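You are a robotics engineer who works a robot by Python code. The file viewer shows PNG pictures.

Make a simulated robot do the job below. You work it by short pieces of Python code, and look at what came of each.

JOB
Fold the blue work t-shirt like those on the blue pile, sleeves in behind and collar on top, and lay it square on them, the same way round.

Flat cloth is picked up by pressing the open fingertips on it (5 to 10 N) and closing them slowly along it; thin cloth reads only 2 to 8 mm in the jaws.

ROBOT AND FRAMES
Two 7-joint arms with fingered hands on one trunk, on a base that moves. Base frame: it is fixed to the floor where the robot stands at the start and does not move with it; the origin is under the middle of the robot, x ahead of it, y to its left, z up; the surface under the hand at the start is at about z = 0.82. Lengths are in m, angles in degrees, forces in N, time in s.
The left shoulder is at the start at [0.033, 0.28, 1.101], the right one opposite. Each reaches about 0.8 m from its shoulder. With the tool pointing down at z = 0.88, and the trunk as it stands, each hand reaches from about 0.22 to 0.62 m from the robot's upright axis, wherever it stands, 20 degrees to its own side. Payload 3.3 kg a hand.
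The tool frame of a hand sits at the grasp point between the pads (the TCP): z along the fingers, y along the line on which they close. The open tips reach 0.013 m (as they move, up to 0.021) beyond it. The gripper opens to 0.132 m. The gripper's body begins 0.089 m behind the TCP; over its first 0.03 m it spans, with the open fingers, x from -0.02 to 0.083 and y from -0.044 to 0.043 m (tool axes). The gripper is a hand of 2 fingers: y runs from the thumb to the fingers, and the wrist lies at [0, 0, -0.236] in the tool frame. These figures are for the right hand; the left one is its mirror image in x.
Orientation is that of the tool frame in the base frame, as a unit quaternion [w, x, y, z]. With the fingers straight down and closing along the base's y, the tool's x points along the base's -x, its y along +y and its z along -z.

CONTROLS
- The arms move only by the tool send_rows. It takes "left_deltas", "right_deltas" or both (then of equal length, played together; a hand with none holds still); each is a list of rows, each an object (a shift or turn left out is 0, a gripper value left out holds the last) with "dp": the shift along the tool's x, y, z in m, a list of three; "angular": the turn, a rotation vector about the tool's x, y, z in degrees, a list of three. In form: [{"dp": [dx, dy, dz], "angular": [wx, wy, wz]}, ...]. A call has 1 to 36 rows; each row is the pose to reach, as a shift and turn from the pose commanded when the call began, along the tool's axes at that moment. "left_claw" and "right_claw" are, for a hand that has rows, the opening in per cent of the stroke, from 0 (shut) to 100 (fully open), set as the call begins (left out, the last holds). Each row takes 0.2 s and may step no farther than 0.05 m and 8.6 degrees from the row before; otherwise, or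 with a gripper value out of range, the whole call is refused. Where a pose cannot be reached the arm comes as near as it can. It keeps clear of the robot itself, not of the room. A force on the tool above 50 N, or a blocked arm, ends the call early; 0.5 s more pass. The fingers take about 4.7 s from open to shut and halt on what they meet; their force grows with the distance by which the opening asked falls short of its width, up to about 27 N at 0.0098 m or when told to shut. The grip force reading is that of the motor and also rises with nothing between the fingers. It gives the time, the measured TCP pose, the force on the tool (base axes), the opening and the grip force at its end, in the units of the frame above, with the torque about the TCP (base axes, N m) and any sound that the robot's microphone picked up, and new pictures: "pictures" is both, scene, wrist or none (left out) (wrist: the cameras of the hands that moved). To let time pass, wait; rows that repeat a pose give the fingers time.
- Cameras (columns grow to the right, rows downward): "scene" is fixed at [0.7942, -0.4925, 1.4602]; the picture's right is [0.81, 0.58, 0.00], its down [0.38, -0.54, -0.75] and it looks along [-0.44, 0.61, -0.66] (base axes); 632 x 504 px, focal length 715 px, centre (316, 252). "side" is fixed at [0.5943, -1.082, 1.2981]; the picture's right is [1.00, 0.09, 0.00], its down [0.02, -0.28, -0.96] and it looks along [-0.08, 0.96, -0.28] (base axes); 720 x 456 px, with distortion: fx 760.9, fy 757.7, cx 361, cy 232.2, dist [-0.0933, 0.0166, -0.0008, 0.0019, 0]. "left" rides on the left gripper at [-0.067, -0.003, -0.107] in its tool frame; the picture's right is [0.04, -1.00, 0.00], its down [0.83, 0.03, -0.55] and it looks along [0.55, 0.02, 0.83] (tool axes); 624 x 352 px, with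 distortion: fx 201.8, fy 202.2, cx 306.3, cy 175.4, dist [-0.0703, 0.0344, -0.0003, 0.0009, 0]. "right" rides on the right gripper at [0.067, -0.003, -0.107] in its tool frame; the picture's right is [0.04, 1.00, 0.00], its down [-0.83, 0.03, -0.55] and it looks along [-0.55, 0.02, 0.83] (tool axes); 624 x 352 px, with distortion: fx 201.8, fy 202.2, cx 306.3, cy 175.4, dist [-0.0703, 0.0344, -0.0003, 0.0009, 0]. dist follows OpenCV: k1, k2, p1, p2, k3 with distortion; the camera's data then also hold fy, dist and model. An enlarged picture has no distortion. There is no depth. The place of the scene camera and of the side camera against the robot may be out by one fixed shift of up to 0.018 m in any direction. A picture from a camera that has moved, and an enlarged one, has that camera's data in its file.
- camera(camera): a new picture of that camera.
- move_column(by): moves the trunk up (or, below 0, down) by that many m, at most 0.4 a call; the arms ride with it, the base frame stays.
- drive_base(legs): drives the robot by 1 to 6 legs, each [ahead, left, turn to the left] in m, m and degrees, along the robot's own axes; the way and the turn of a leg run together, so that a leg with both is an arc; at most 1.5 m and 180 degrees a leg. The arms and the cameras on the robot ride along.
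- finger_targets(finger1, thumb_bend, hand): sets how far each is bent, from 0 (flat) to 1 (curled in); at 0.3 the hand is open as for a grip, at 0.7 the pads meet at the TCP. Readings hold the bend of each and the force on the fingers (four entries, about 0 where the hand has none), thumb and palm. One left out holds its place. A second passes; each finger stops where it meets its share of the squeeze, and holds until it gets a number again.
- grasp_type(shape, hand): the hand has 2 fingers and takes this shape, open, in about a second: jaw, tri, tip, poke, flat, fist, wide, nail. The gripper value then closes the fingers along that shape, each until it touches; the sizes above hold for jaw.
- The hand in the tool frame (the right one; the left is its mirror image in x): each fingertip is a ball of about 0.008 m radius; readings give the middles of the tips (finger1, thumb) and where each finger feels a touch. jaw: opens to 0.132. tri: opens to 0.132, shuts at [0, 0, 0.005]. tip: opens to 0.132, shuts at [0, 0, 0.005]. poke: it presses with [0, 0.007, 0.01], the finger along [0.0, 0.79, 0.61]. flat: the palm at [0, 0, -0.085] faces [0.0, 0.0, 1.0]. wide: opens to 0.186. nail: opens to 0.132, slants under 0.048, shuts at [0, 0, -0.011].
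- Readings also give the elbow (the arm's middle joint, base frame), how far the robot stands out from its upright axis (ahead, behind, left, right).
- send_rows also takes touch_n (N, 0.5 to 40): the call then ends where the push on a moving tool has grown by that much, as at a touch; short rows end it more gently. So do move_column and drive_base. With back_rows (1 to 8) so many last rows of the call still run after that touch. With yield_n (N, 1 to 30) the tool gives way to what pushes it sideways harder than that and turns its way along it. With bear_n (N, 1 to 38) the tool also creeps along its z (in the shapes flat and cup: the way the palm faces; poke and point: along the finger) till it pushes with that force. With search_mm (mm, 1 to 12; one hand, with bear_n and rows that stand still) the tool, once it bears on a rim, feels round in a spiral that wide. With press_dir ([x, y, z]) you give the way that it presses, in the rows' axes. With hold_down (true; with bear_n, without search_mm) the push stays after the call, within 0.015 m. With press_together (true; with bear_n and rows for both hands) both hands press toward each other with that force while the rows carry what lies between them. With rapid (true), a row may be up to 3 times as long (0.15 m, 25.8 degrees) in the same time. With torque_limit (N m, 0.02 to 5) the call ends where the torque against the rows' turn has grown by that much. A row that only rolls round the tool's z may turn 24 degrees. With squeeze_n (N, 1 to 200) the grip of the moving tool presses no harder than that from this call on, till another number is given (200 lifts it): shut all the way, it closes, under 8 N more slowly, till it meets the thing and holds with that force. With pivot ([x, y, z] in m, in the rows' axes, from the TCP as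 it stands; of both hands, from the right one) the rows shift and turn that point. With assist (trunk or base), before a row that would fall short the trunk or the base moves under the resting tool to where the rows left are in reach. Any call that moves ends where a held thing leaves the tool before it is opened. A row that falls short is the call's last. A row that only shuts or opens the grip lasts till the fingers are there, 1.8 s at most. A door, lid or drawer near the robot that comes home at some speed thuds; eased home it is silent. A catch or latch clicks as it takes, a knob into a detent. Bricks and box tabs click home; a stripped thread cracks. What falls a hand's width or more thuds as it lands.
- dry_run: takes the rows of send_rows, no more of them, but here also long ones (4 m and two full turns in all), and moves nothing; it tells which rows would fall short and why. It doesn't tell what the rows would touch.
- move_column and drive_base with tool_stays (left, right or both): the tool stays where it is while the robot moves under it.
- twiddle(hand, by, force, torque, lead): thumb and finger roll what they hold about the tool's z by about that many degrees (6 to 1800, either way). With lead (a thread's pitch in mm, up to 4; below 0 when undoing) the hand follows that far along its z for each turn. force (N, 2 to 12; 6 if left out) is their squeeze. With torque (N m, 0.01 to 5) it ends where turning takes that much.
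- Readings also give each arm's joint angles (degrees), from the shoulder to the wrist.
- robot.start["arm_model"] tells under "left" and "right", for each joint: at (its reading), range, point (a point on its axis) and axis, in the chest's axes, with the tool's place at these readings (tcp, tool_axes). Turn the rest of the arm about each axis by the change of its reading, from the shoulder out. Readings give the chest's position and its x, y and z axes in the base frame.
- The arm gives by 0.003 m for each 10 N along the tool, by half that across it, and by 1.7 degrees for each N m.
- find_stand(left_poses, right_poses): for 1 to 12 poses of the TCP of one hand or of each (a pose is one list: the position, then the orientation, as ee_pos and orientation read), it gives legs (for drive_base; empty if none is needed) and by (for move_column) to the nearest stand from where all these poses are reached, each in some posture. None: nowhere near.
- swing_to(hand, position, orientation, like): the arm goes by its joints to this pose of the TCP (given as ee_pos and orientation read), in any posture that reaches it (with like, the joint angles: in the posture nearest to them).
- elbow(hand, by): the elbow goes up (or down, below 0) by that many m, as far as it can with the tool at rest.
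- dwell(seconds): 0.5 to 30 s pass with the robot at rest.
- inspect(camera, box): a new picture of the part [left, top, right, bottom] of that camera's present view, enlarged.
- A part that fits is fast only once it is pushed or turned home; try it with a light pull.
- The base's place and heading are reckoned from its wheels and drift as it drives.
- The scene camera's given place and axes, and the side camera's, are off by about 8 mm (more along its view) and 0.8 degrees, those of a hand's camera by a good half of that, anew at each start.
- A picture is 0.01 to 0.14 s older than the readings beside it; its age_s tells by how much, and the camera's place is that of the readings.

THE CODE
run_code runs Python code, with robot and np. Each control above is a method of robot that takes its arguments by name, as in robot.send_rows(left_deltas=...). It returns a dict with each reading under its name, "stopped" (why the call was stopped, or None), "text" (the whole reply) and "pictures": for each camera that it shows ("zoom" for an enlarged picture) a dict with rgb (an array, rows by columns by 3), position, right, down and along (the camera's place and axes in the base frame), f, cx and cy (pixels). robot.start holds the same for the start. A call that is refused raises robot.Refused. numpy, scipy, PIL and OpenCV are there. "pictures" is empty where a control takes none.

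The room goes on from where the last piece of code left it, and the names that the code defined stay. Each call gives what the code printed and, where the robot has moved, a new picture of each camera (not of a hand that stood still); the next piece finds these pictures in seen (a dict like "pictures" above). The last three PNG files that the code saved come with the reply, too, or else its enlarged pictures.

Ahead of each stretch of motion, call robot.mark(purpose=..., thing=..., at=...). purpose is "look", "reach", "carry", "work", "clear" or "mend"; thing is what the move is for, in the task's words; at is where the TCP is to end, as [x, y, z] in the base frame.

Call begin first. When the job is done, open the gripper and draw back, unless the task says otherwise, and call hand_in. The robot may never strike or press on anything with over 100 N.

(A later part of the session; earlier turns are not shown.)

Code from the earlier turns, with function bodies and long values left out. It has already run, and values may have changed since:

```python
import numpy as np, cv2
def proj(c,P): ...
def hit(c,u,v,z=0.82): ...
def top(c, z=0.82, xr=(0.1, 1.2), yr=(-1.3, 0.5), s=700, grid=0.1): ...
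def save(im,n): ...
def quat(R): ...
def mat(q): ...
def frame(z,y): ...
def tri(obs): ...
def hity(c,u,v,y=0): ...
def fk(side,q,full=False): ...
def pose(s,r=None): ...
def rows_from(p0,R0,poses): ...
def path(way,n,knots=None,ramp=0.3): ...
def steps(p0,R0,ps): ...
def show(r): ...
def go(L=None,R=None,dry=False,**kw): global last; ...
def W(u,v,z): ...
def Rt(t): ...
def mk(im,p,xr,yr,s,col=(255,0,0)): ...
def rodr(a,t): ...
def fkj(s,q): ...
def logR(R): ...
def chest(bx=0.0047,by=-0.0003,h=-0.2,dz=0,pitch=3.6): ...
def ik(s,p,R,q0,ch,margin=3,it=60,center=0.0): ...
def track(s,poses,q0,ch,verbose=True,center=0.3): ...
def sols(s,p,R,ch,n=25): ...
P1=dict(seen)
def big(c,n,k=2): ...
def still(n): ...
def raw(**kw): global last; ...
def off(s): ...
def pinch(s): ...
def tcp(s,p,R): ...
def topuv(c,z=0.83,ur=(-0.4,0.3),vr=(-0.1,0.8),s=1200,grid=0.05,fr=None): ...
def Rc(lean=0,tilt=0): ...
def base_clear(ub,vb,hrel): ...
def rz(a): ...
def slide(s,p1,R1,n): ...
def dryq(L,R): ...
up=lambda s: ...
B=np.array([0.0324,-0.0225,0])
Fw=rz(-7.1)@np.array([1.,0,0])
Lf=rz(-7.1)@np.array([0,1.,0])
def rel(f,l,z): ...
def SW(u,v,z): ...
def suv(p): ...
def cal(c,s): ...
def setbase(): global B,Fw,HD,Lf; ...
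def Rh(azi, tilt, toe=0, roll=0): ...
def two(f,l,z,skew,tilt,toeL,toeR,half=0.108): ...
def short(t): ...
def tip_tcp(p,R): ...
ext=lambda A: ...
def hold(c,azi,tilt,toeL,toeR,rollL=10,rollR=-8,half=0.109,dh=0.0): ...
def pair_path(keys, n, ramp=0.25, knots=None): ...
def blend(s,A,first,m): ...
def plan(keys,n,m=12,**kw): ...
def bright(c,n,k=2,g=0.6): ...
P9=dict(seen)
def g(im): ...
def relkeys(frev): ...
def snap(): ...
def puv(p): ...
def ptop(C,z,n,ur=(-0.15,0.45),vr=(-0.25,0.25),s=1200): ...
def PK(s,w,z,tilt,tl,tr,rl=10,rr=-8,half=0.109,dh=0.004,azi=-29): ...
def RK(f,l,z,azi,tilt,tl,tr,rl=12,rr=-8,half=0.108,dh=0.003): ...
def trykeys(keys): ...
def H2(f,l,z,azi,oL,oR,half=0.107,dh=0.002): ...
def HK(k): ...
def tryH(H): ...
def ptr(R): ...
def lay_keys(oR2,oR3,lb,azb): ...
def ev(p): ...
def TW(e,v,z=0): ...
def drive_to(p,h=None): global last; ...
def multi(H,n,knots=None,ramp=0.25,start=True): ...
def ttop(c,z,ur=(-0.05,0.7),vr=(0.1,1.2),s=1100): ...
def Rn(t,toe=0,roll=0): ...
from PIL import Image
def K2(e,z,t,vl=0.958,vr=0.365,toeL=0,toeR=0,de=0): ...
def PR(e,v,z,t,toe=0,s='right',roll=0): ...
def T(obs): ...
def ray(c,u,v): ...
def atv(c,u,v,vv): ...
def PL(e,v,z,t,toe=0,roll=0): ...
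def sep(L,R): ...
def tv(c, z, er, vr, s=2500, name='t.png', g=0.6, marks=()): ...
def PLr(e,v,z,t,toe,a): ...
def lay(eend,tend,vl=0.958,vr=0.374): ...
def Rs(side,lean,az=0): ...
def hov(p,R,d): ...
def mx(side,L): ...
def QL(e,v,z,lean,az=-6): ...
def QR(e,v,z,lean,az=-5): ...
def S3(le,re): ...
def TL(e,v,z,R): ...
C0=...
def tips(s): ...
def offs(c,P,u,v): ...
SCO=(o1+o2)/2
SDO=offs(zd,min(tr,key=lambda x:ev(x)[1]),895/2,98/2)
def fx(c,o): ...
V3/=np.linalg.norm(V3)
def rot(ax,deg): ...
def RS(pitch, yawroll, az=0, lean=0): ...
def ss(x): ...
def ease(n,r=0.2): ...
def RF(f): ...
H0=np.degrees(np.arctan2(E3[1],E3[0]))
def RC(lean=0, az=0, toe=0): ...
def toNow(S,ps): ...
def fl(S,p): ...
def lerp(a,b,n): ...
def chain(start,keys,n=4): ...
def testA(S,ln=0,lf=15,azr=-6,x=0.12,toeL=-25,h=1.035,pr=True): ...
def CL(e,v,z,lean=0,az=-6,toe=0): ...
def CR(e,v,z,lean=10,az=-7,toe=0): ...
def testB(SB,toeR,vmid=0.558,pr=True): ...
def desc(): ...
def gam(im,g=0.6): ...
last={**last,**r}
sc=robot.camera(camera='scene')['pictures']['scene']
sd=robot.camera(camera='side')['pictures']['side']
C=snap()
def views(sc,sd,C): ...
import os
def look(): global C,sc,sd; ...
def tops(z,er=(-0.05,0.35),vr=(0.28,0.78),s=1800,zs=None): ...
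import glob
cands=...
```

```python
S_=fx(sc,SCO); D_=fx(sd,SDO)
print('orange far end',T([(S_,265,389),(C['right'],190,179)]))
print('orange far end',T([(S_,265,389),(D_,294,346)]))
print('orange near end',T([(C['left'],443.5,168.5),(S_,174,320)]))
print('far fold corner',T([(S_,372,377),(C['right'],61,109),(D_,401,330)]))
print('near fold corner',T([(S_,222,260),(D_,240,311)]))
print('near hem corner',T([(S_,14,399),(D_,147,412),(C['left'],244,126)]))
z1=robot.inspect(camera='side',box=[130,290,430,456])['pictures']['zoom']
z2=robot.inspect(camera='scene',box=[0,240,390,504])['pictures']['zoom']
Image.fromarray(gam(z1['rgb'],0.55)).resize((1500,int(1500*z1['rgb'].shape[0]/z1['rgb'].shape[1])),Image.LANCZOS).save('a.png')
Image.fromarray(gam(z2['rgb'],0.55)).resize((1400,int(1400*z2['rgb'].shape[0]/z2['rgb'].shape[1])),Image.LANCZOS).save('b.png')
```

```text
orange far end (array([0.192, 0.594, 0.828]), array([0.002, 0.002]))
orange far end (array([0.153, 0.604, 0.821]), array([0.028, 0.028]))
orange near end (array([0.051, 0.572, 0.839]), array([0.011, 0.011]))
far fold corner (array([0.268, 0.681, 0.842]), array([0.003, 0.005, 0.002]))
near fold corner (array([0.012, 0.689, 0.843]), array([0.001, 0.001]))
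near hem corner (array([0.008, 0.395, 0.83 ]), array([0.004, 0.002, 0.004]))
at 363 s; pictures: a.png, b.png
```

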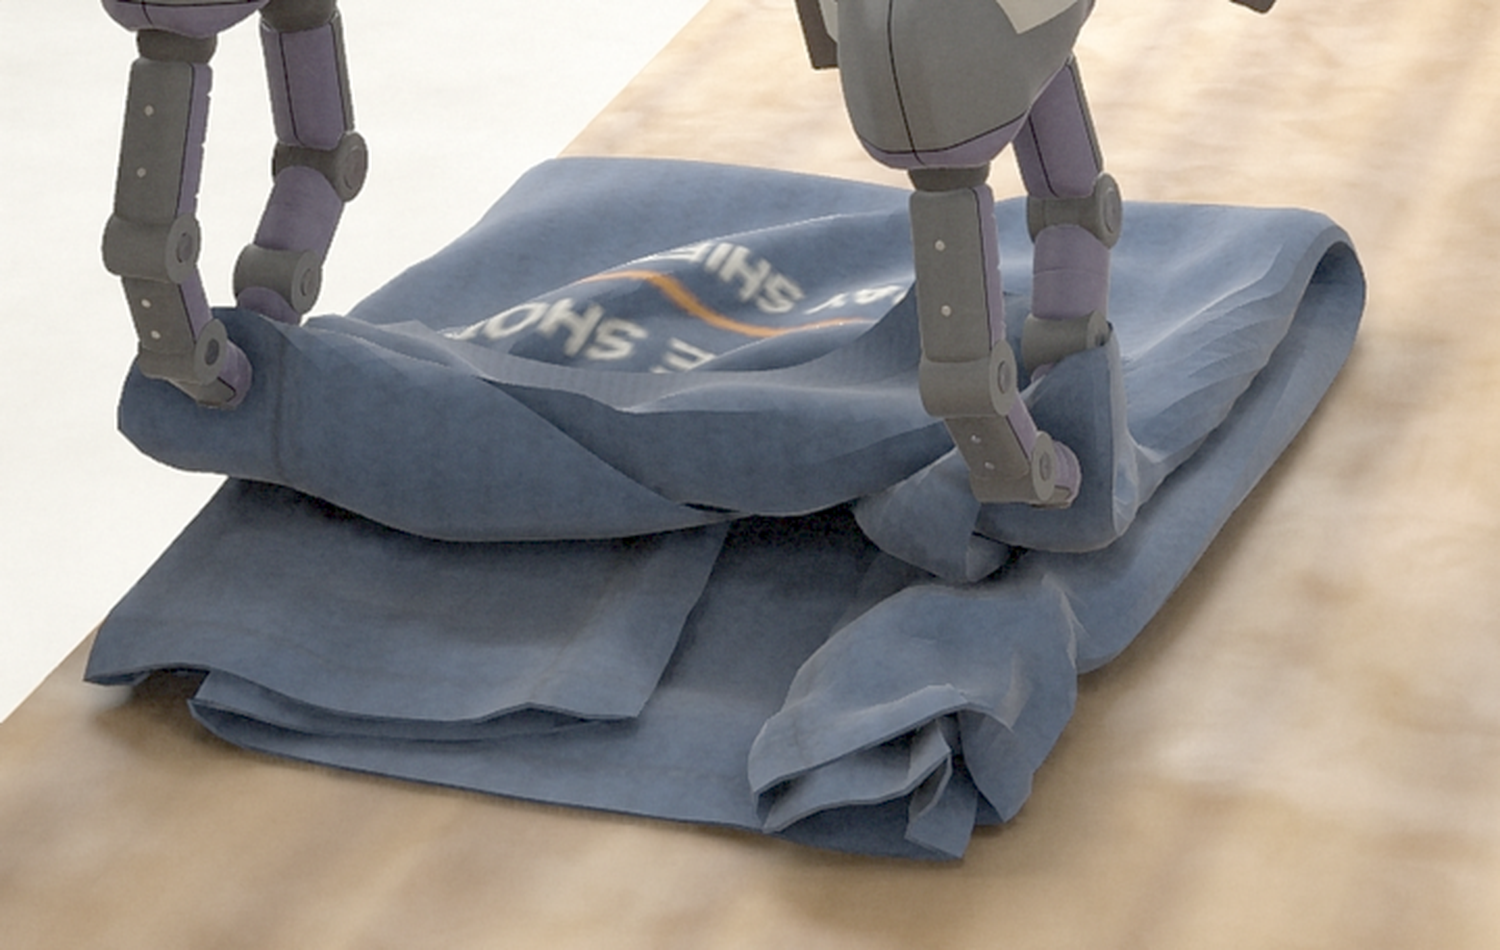

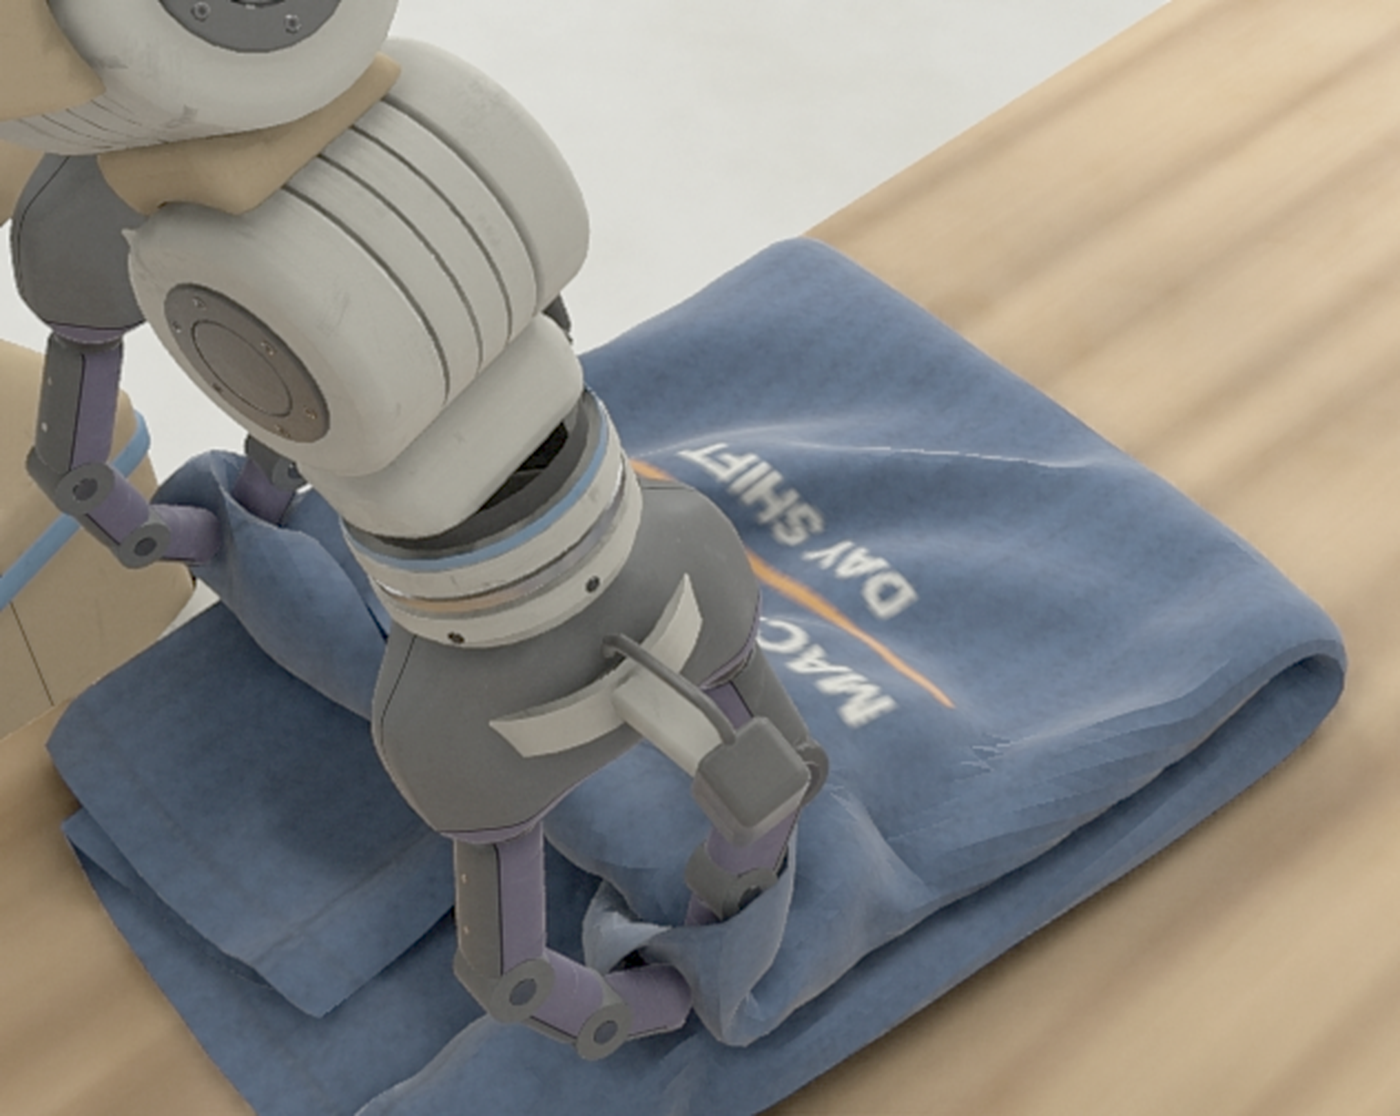

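```python
p0=robot.start['pictures']; print(p0.keys())
a=tv(fx(p0['scene'],SCO),0.824,(-0.05,0.78),(0.2,1.15),s=1000,name='a.png')
a=tv(P1['left'],0.824,(-0.05,0.78),(0.2,1.15),s=900,name='b.png')
b=tv(P1['right'],0.824,(-0.05,0.78),(0.2,1.15),s=900,name='b.png')
Image.fromarray(np.hstack([a,b])).save('b.png')
a=tv(C0['left'],0.828,(-0.05,0.45),(0.25,1.15),s=1400,name='c.png')
b=tv(C0['right'],0.828,(-0.05,0.45),(0.25,1.15),s=1400,name='c.png')
Image.fromarray(np.vstack([a,b])).save('c.png')
```

```text
dict_keys(['scene', 'right', 'left', 'side'])
at 363 s; pictures: a.png, b.png, c.png
```

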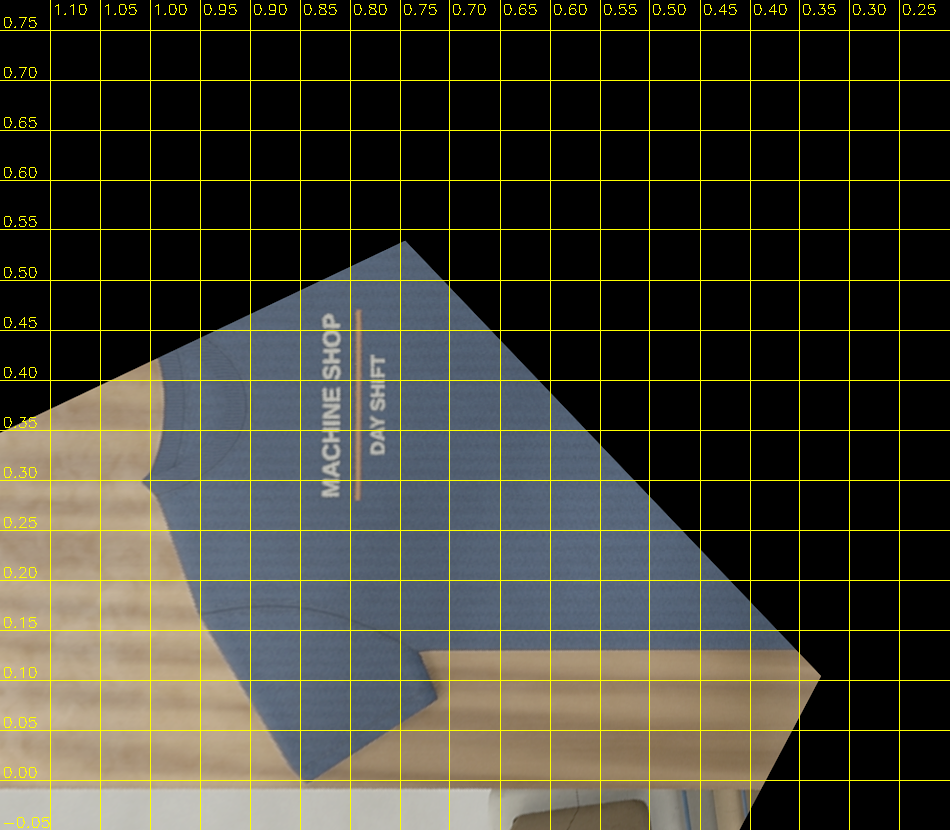

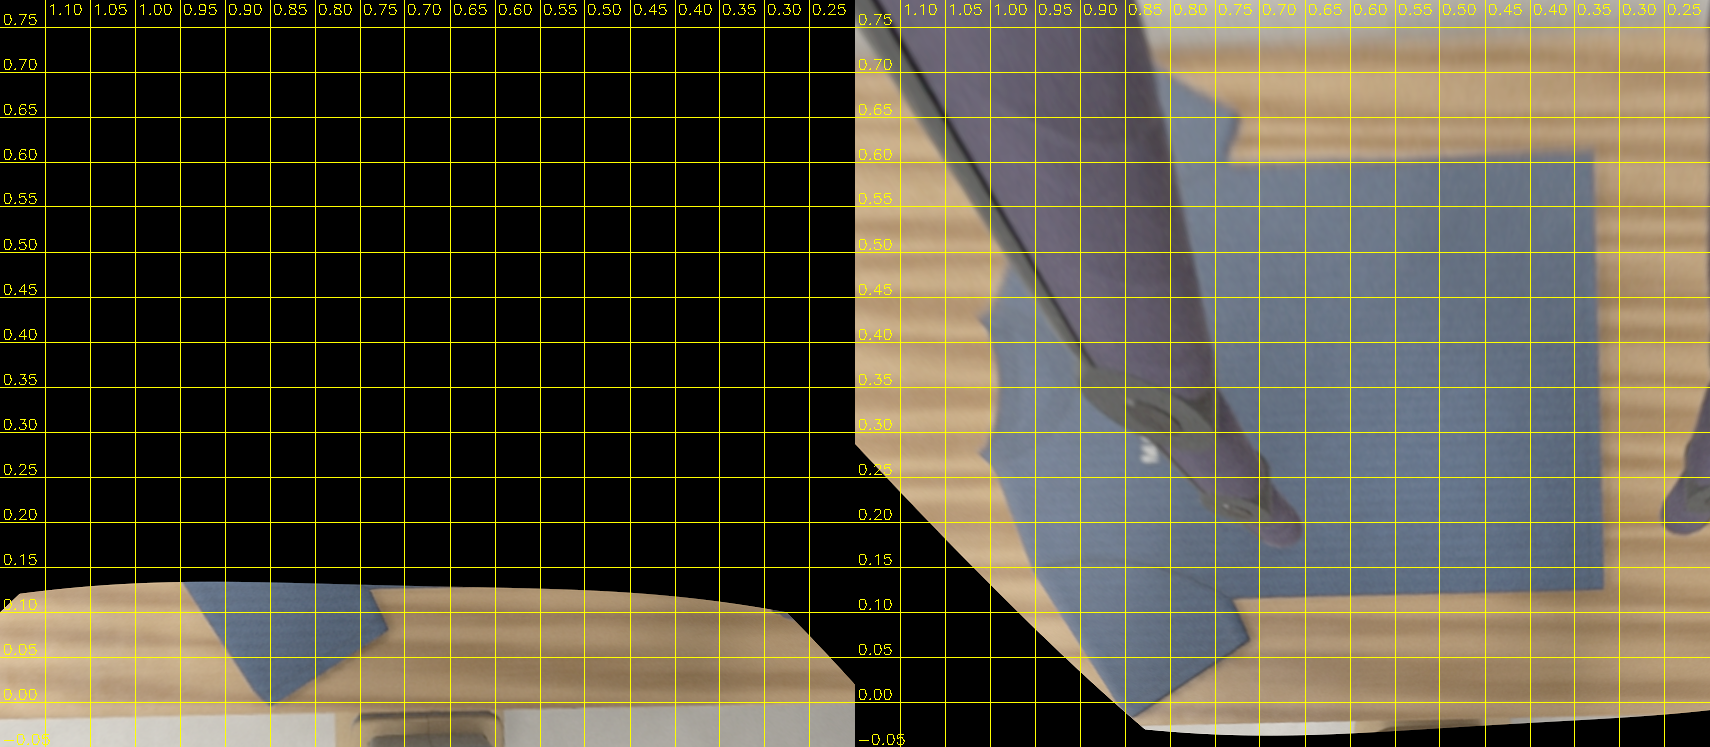

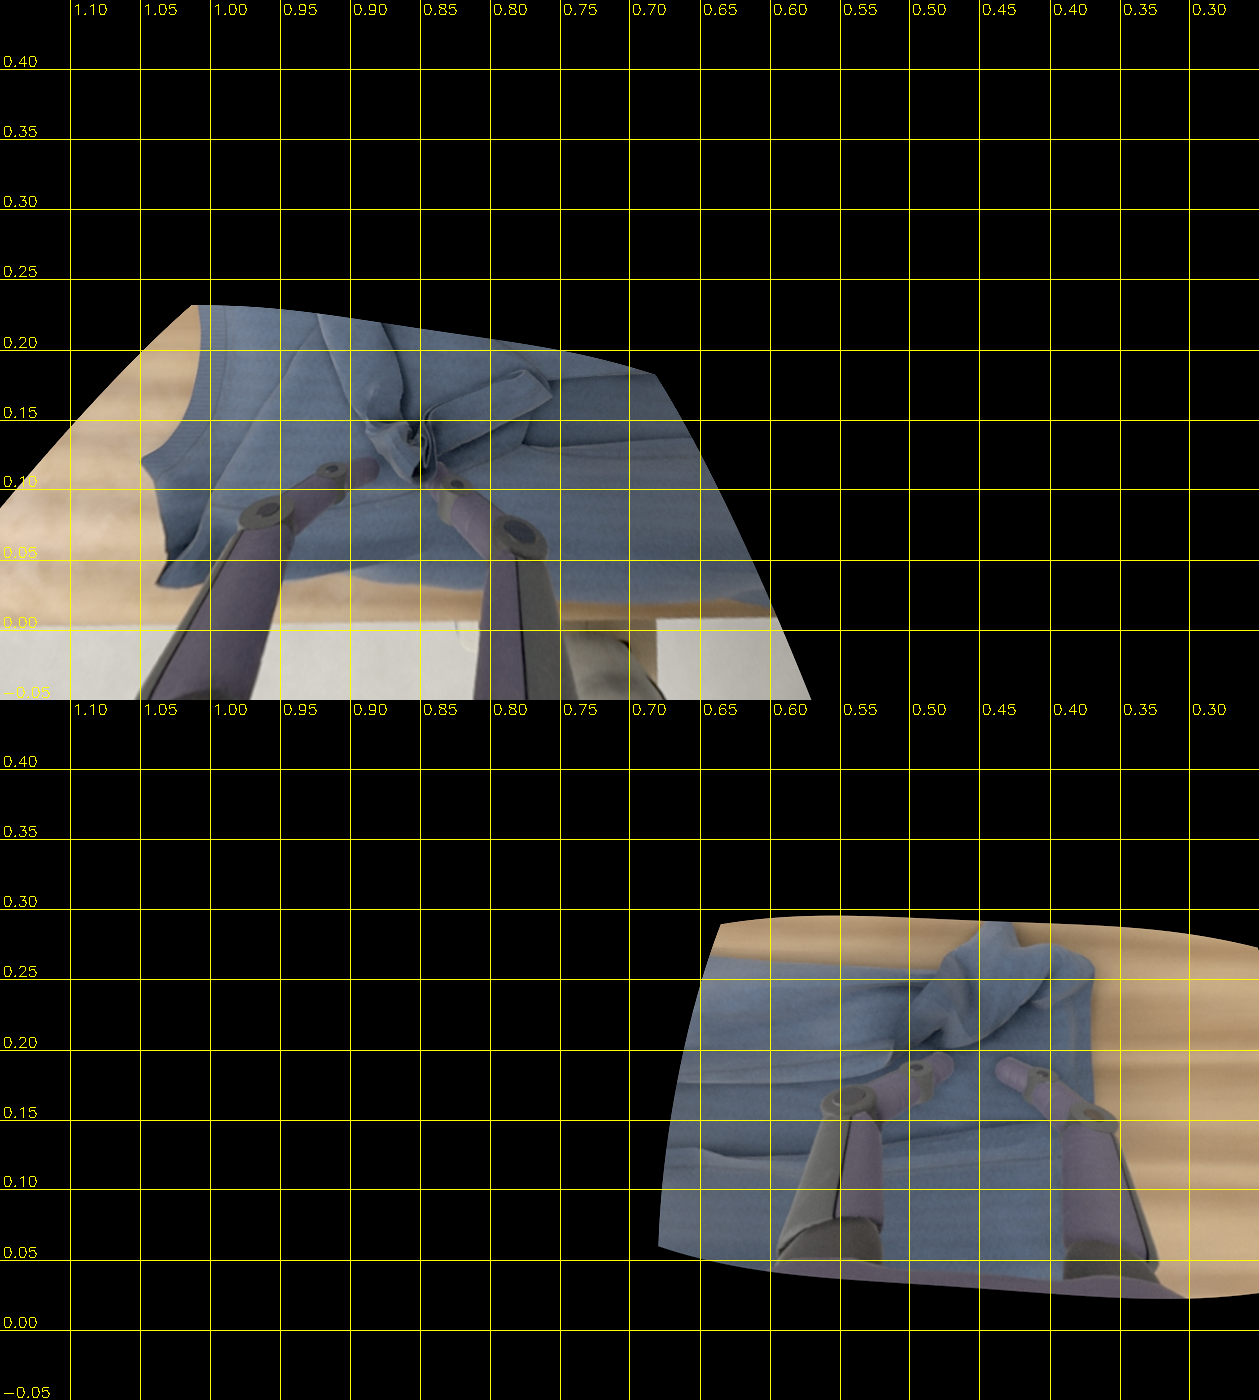

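```python
S5=(-0.258,0.305,21.0)
A_=(CL(0.019,0.449,0.858,0,-4,-4),CR(0.245,0.430,0.865,10,-4,8))
Bk=(TL(0.040,0.335,0.852,RC(0,-4,-18)),TL(0.21,0.325,0.855,RC(10,-4,0)))
for H_ in (A_,Bk):
    print(dryq([toNow(S5,H_[0])],[toNow(S5,H_[1])]))
print(dryq([toNow(S5,pose('left'))],[toNow(S5,pose('right'))]))
```

```text
every row is in reach
every row is in reach
every row is in reach
at 363 s; pictures: scene, side
```

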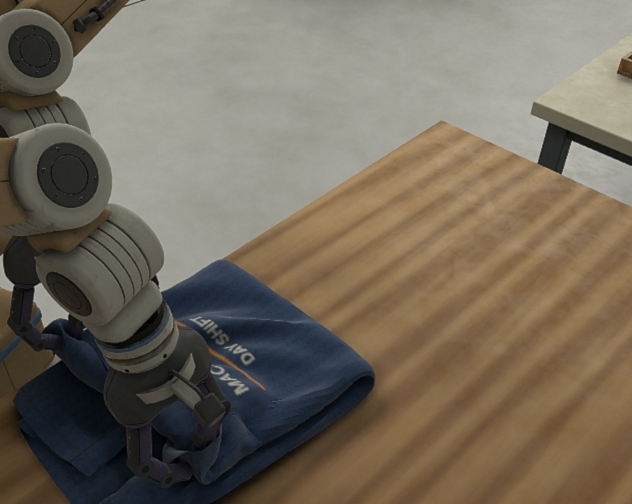

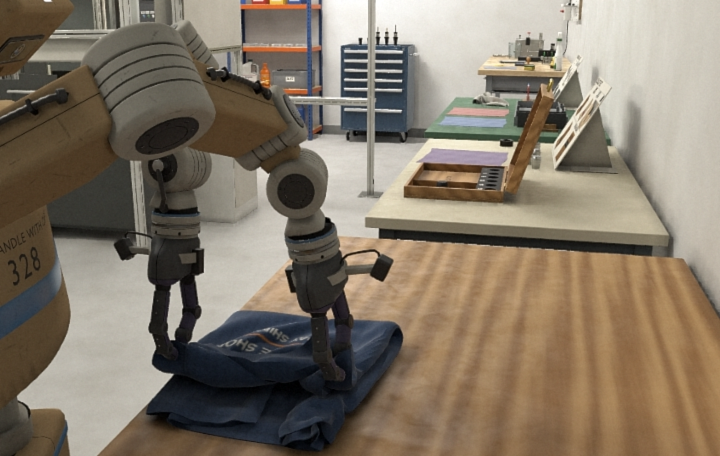

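```python
setbase()
d=TW(S5[0],S5[1],0)-B; leg=[float(d@Fw),float(d@Lf),0.0]; print(leg)
robot.mark(purpose='work',thing='blue work t-shirt',at=[float(x) for x in A_[1][0]])
r=robot.drive_base(legs=[leg],tool_stays='both'); last={**last,**r}; show(r); setbase()
pl,pr=ev(pinch('left')),ev(pinch('right'))
print(ev(B),HD-H0,pl,pr)
A_=(CL(pl[0]-0.002,pl[1]-0.004,0.858,0,-4,-4),CR(pr[0]+0.007,pr[1]-0.020,0.865,10,-4,8))
L,R=multi([A_],5)
q=dryq(L,R); print(mx('left',L),mx('right',R),q)
if 'every' in q: r=go(L,R)
print(ev(pinch('left')),ev(pinch('right')))
look(); views(sc,sd,C)
```

```text
[-0.03355137595869384, -0.09721452556217289, 0.0]
t 365.9 stopped None
left [0.293, -0.2436, 0.8824] z [-0.03 -0.15 -0.99] F [0.4, 0.2, -0.3] w 0.0126 g 26.9 tips [[0.0001, 0.0074, 0.0014], [0.0002, -0.011, 0.0035]] q [122.8, 6.6, -104.9, 110.5, -59.4, 24.5, 83.9]
right [0.5086, -0.266, 0.884] z [ 0.2   0.09 -0.98] F [-0.2, 0.5, -0.2] w 0.0103 g 27.3 tips [[0.0005, 0.0197, 0.0031], [-0.0002, 0.0025, 0.0027]] q [119.1, -14.5, -124.7, 56.9, -60.3, 31.6, -78.0]
base [-0.0022, -0.3516, 12.7] chest [0.0161, -0.3483, 1.0993] [0.9742, 0.2163, -0.0648]
[-0.2578  0.3051  0.    ] 20.80579358195603 [0.0195 0.455  0.8797] [0.2358 0.4512 0.8797]
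[0.005 1.112] [0.006 0.059] every row is in reach
t 368.1 stopped None
left [0.2903, -0.2478, 0.8613] z [-0.02 -0.07 -1.  ] F [0.5, 0.2, 0.1] w 0.0126 g 27.1 tips [[0.0001, 0.0074, 0.0014], [0.0002, -0.011, 0.0035]] q [121.9, 0.6, -106.2, 109.4, -61.2, 21.7, 86.4]
right [0.5127, -0.2864, 0.8695] z [ 0.2   0.09 -0.98] F [-0.1, 1.1, -0.2] w 0.0103 g 27.1 tips [[0.0005, 0.0197, 0.0031], [-0.0002, 0.0025, 0.0027]] q [118.1, -9.5, -123.6, 63.3, -59.3, 26.9, -77.3]
base [-0.0021, -0.3514, 12.7] chest [0.016, -0.3479, 1.0993] [0.9742, 0.2163, -0.0647]
[0.0174 0.4507 0.8587] [0.2427 0.4316 0.8652]
at 369 s; pictures: scene, right, left, side, a.png, b.png, c.png
```

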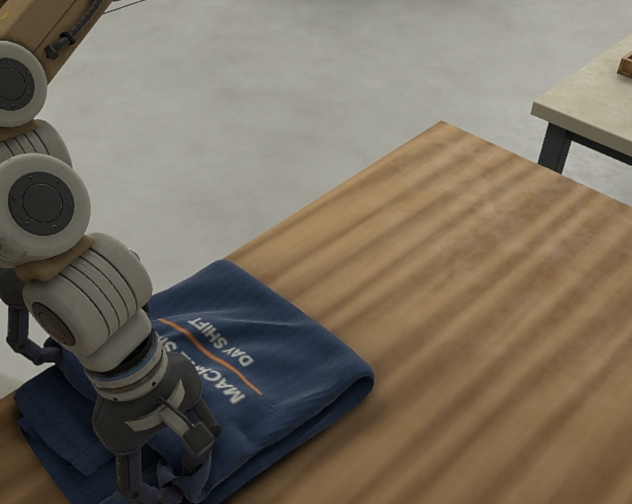

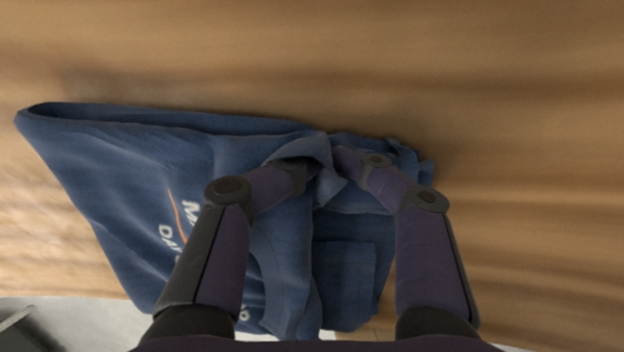

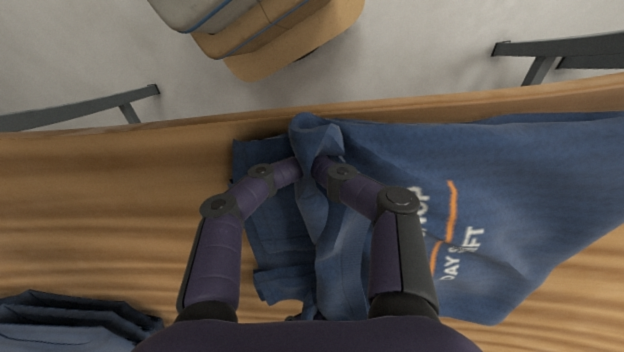

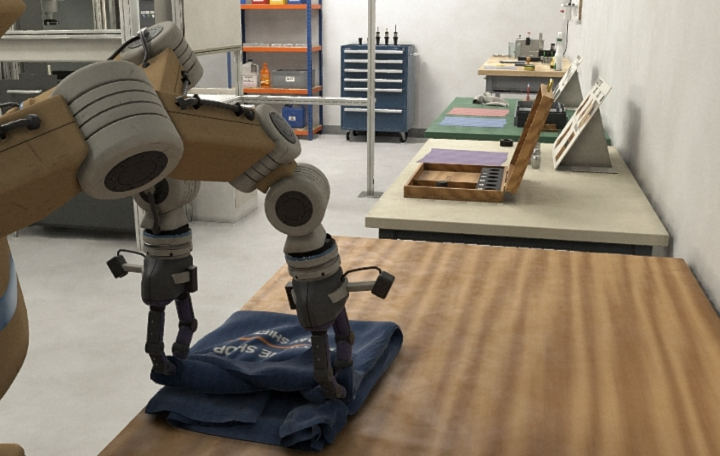

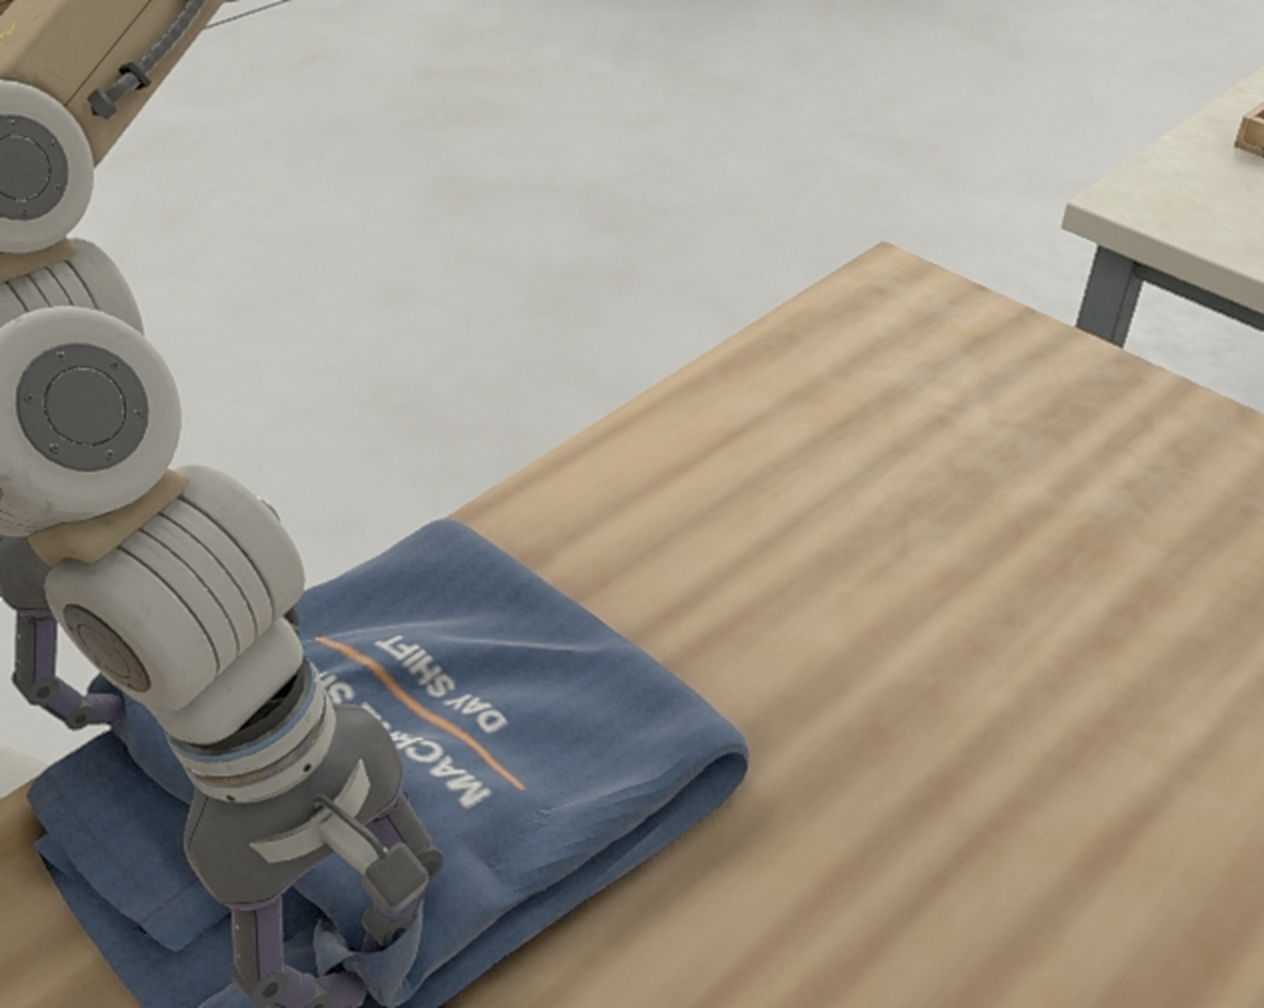

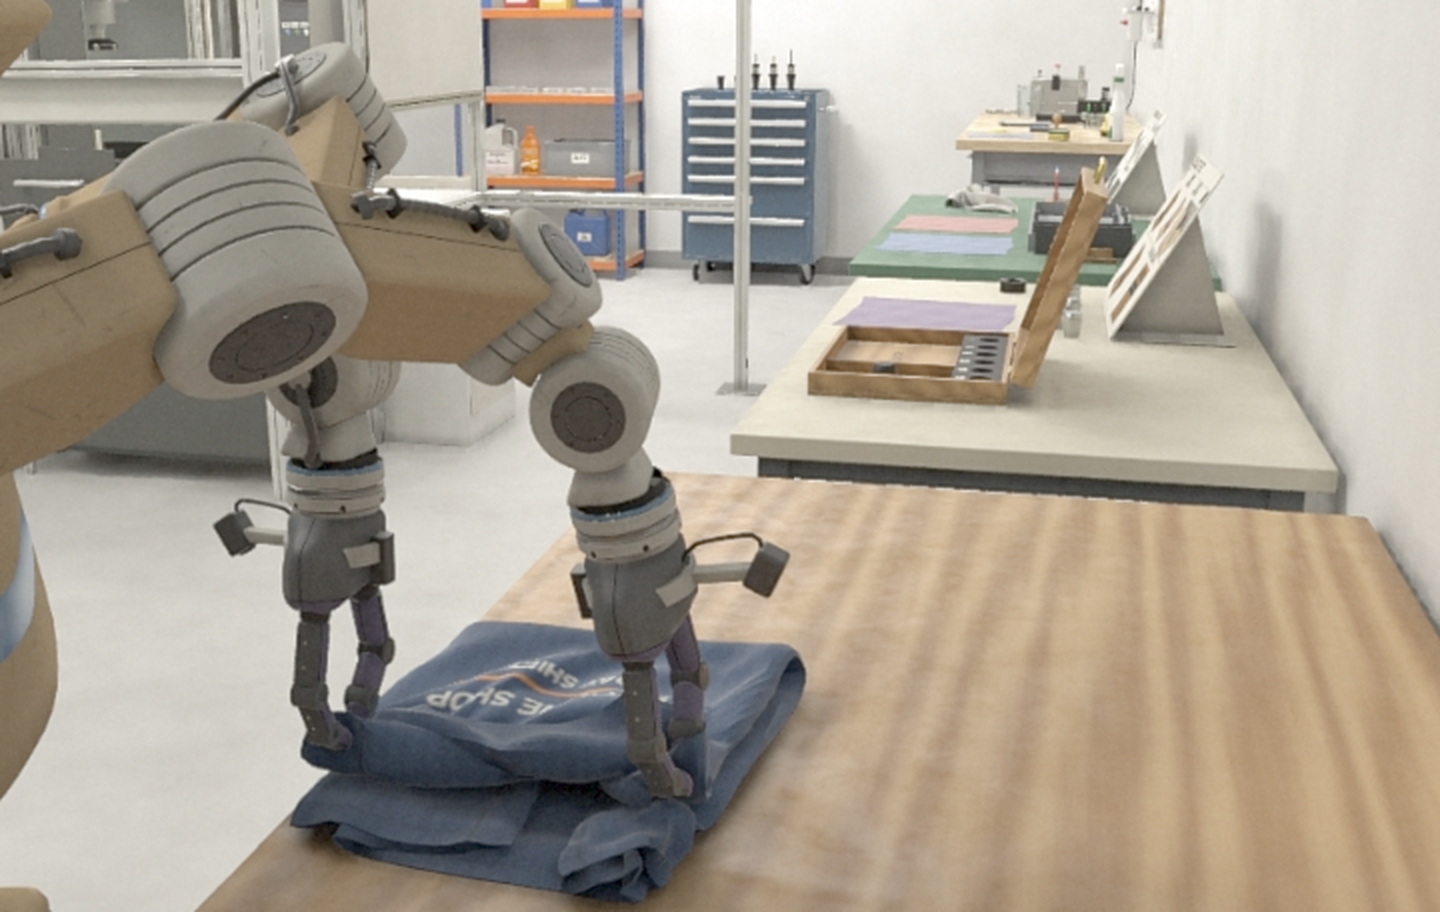

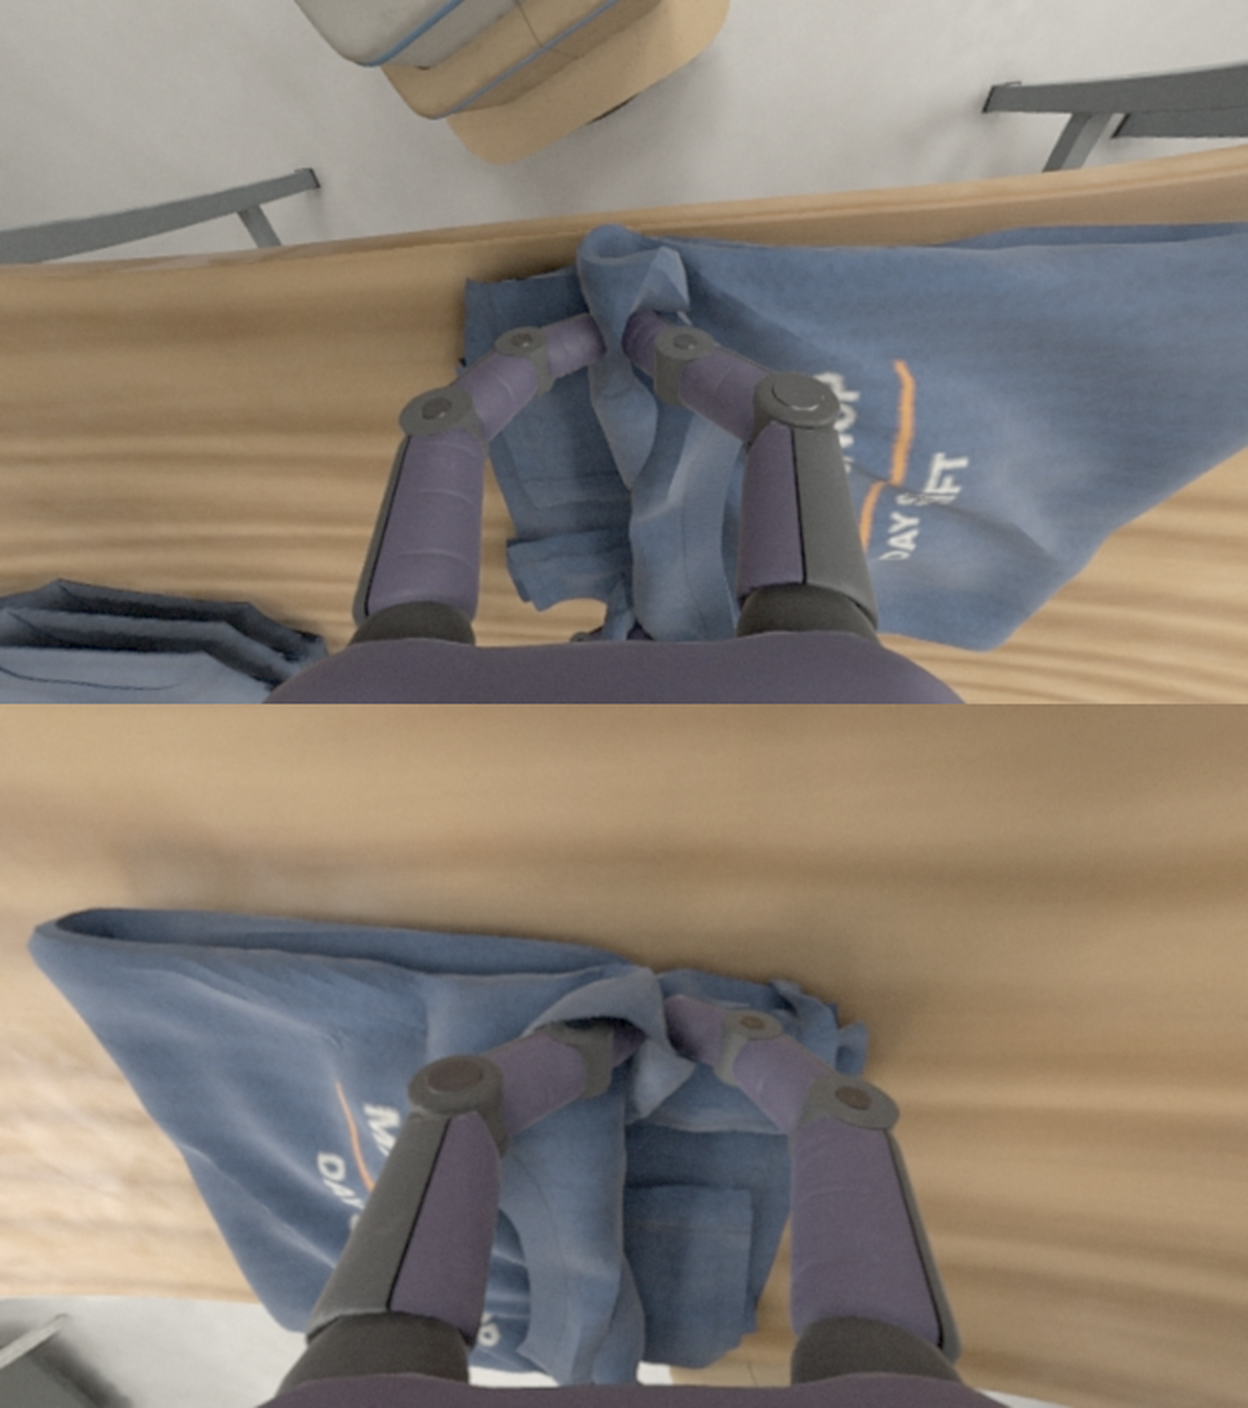

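```python
for s in ('left','right'): print(s,[np.round(ev(t),3) for t in tips(s)])
def FT(e,v,z,R,half):
    # pose so that the +v' side fingertip centre is at (e,v,z); half = half distance of tip centres
    y=R[:,1]*np.sign(R[:,1]@V3)
    return (TW(e,v,z)-half*y-0.004*R[:,2],R)
hf=0.009+0.30*0.066
H=[(FT(0.019,0.460,0.853,RC(0,-4,-6),hf),FT(0.241,0.442,0.861,RC(10,-4,4),hf)),
   (FT(0.028,0.420,0.849,RC(0,-4,-12),hf),FT(0.228,0.405,0.859,RC(10,-4,-2),hf)),
   (FT(0.038,0.380,0.848,RC(0,-4,-18),hf),FT(0.213,0.367,0.857,RC(10,-4,-7),hf)),
   (FT(0.042,0.350,0.850,RC(0,-4,-22),hf),FT(0.207,0.338,0.856,RC(10,-4,-9),hf))]
L,R=multi(H,20,knots=[0,0.24,0.52,0.8,1],ramp=0.15)
print(mx('left',L),mx('right',R),dryq(L,R))
for i in (0,2,4,6,9,14,19): print(i,np.round(ev(L[i][0]),3),np.round(ev(R[i][0]),3))
```

```text
left [array([0.017, 0.442, 0.86 ]), array([0.018, 0.46 , 0.857])]
right [array([0.242, 0.423, 0.864]), array([0.243, 0.44 , 0.866])]
[0.009 1.202] [0.008 1.202] every row is in reach
0 [0.017 0.448 0.861] [0.243 0.44  0.869]
2 [0.016 0.443 0.861] [0.241 0.429 0.865]
4 [0.017 0.434 0.86 ] [0.239 0.416 0.863]
6 [0.019 0.421 0.86 ] [0.235 0.401 0.863]
9 [0.025 0.396 0.859] [0.226 0.379 0.864]
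14 [0.036 0.357 0.86 ] [0.211 0.342 0.864]
19 [0.04  0.325 0.864] [0.204 0.31  0.864]
at 372 s; pictures: scene, side
```

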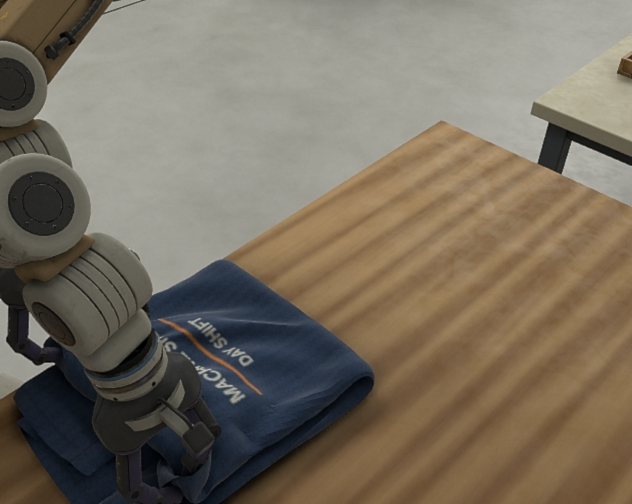

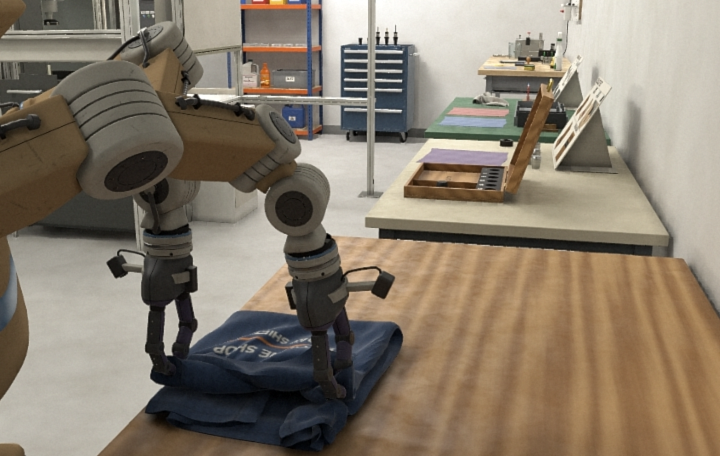

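```python
L,R=multi(H[:2],12,knots=[0,0.45,1],ramp=0.3)
L=[pose('left')]*2+L; R=[pose('right')]*2+R
robot.mark(purpose='work',thing='blue work t-shirt',at=[float(x) for x in H[1][1][0]])
r=go(L,R,left_claw=30,right_claw=30)
for s in ('left','right'): print(s,[np.round(ev(t),3) for t in tips(s)])
look(); views(sc,sd,C)
```

```text
t 375.9 stopped None
left [0.2909, -0.3057, 0.8586] z [-0.04 -0.2  -0.98] F [0.2, 0.2, 0.2] w 0.0393 g 0.1 tips [[0.0002, 0.028, 0.005], [0.0002, -0.0278, 0.0056]] q [117.5, -2.6, -103.4, 103.8, -57.7, 20.9, 86.8]
right [0.486, -0.3493, 0.8635] z [ 0.17 -0.06 -0.98] F [0.4, 0.8, 0.0] w 0.0405 g 0.0 tips [[0.0004, 0.0269, 0.0045], [0.0, -0.0287, 0.005]] q [121.2, -5.5, -123.8, 75.8, -65.5, 25.9, -76.0]
base [-0.0021, -0.3514, 12.7] chest [0.0161, -0.3482, 1.0993] [0.9742, 0.2164, -0.0647]
left [array([0.024, 0.364, 0.859]), array([0.028, 0.418, 0.848])]
right [array([0.225, 0.349, 0.86 ]), array([0.228, 0.405, 0.858])]
at 376 s; pictures: scene, right, left, side, a.png, b.png, c.png
```

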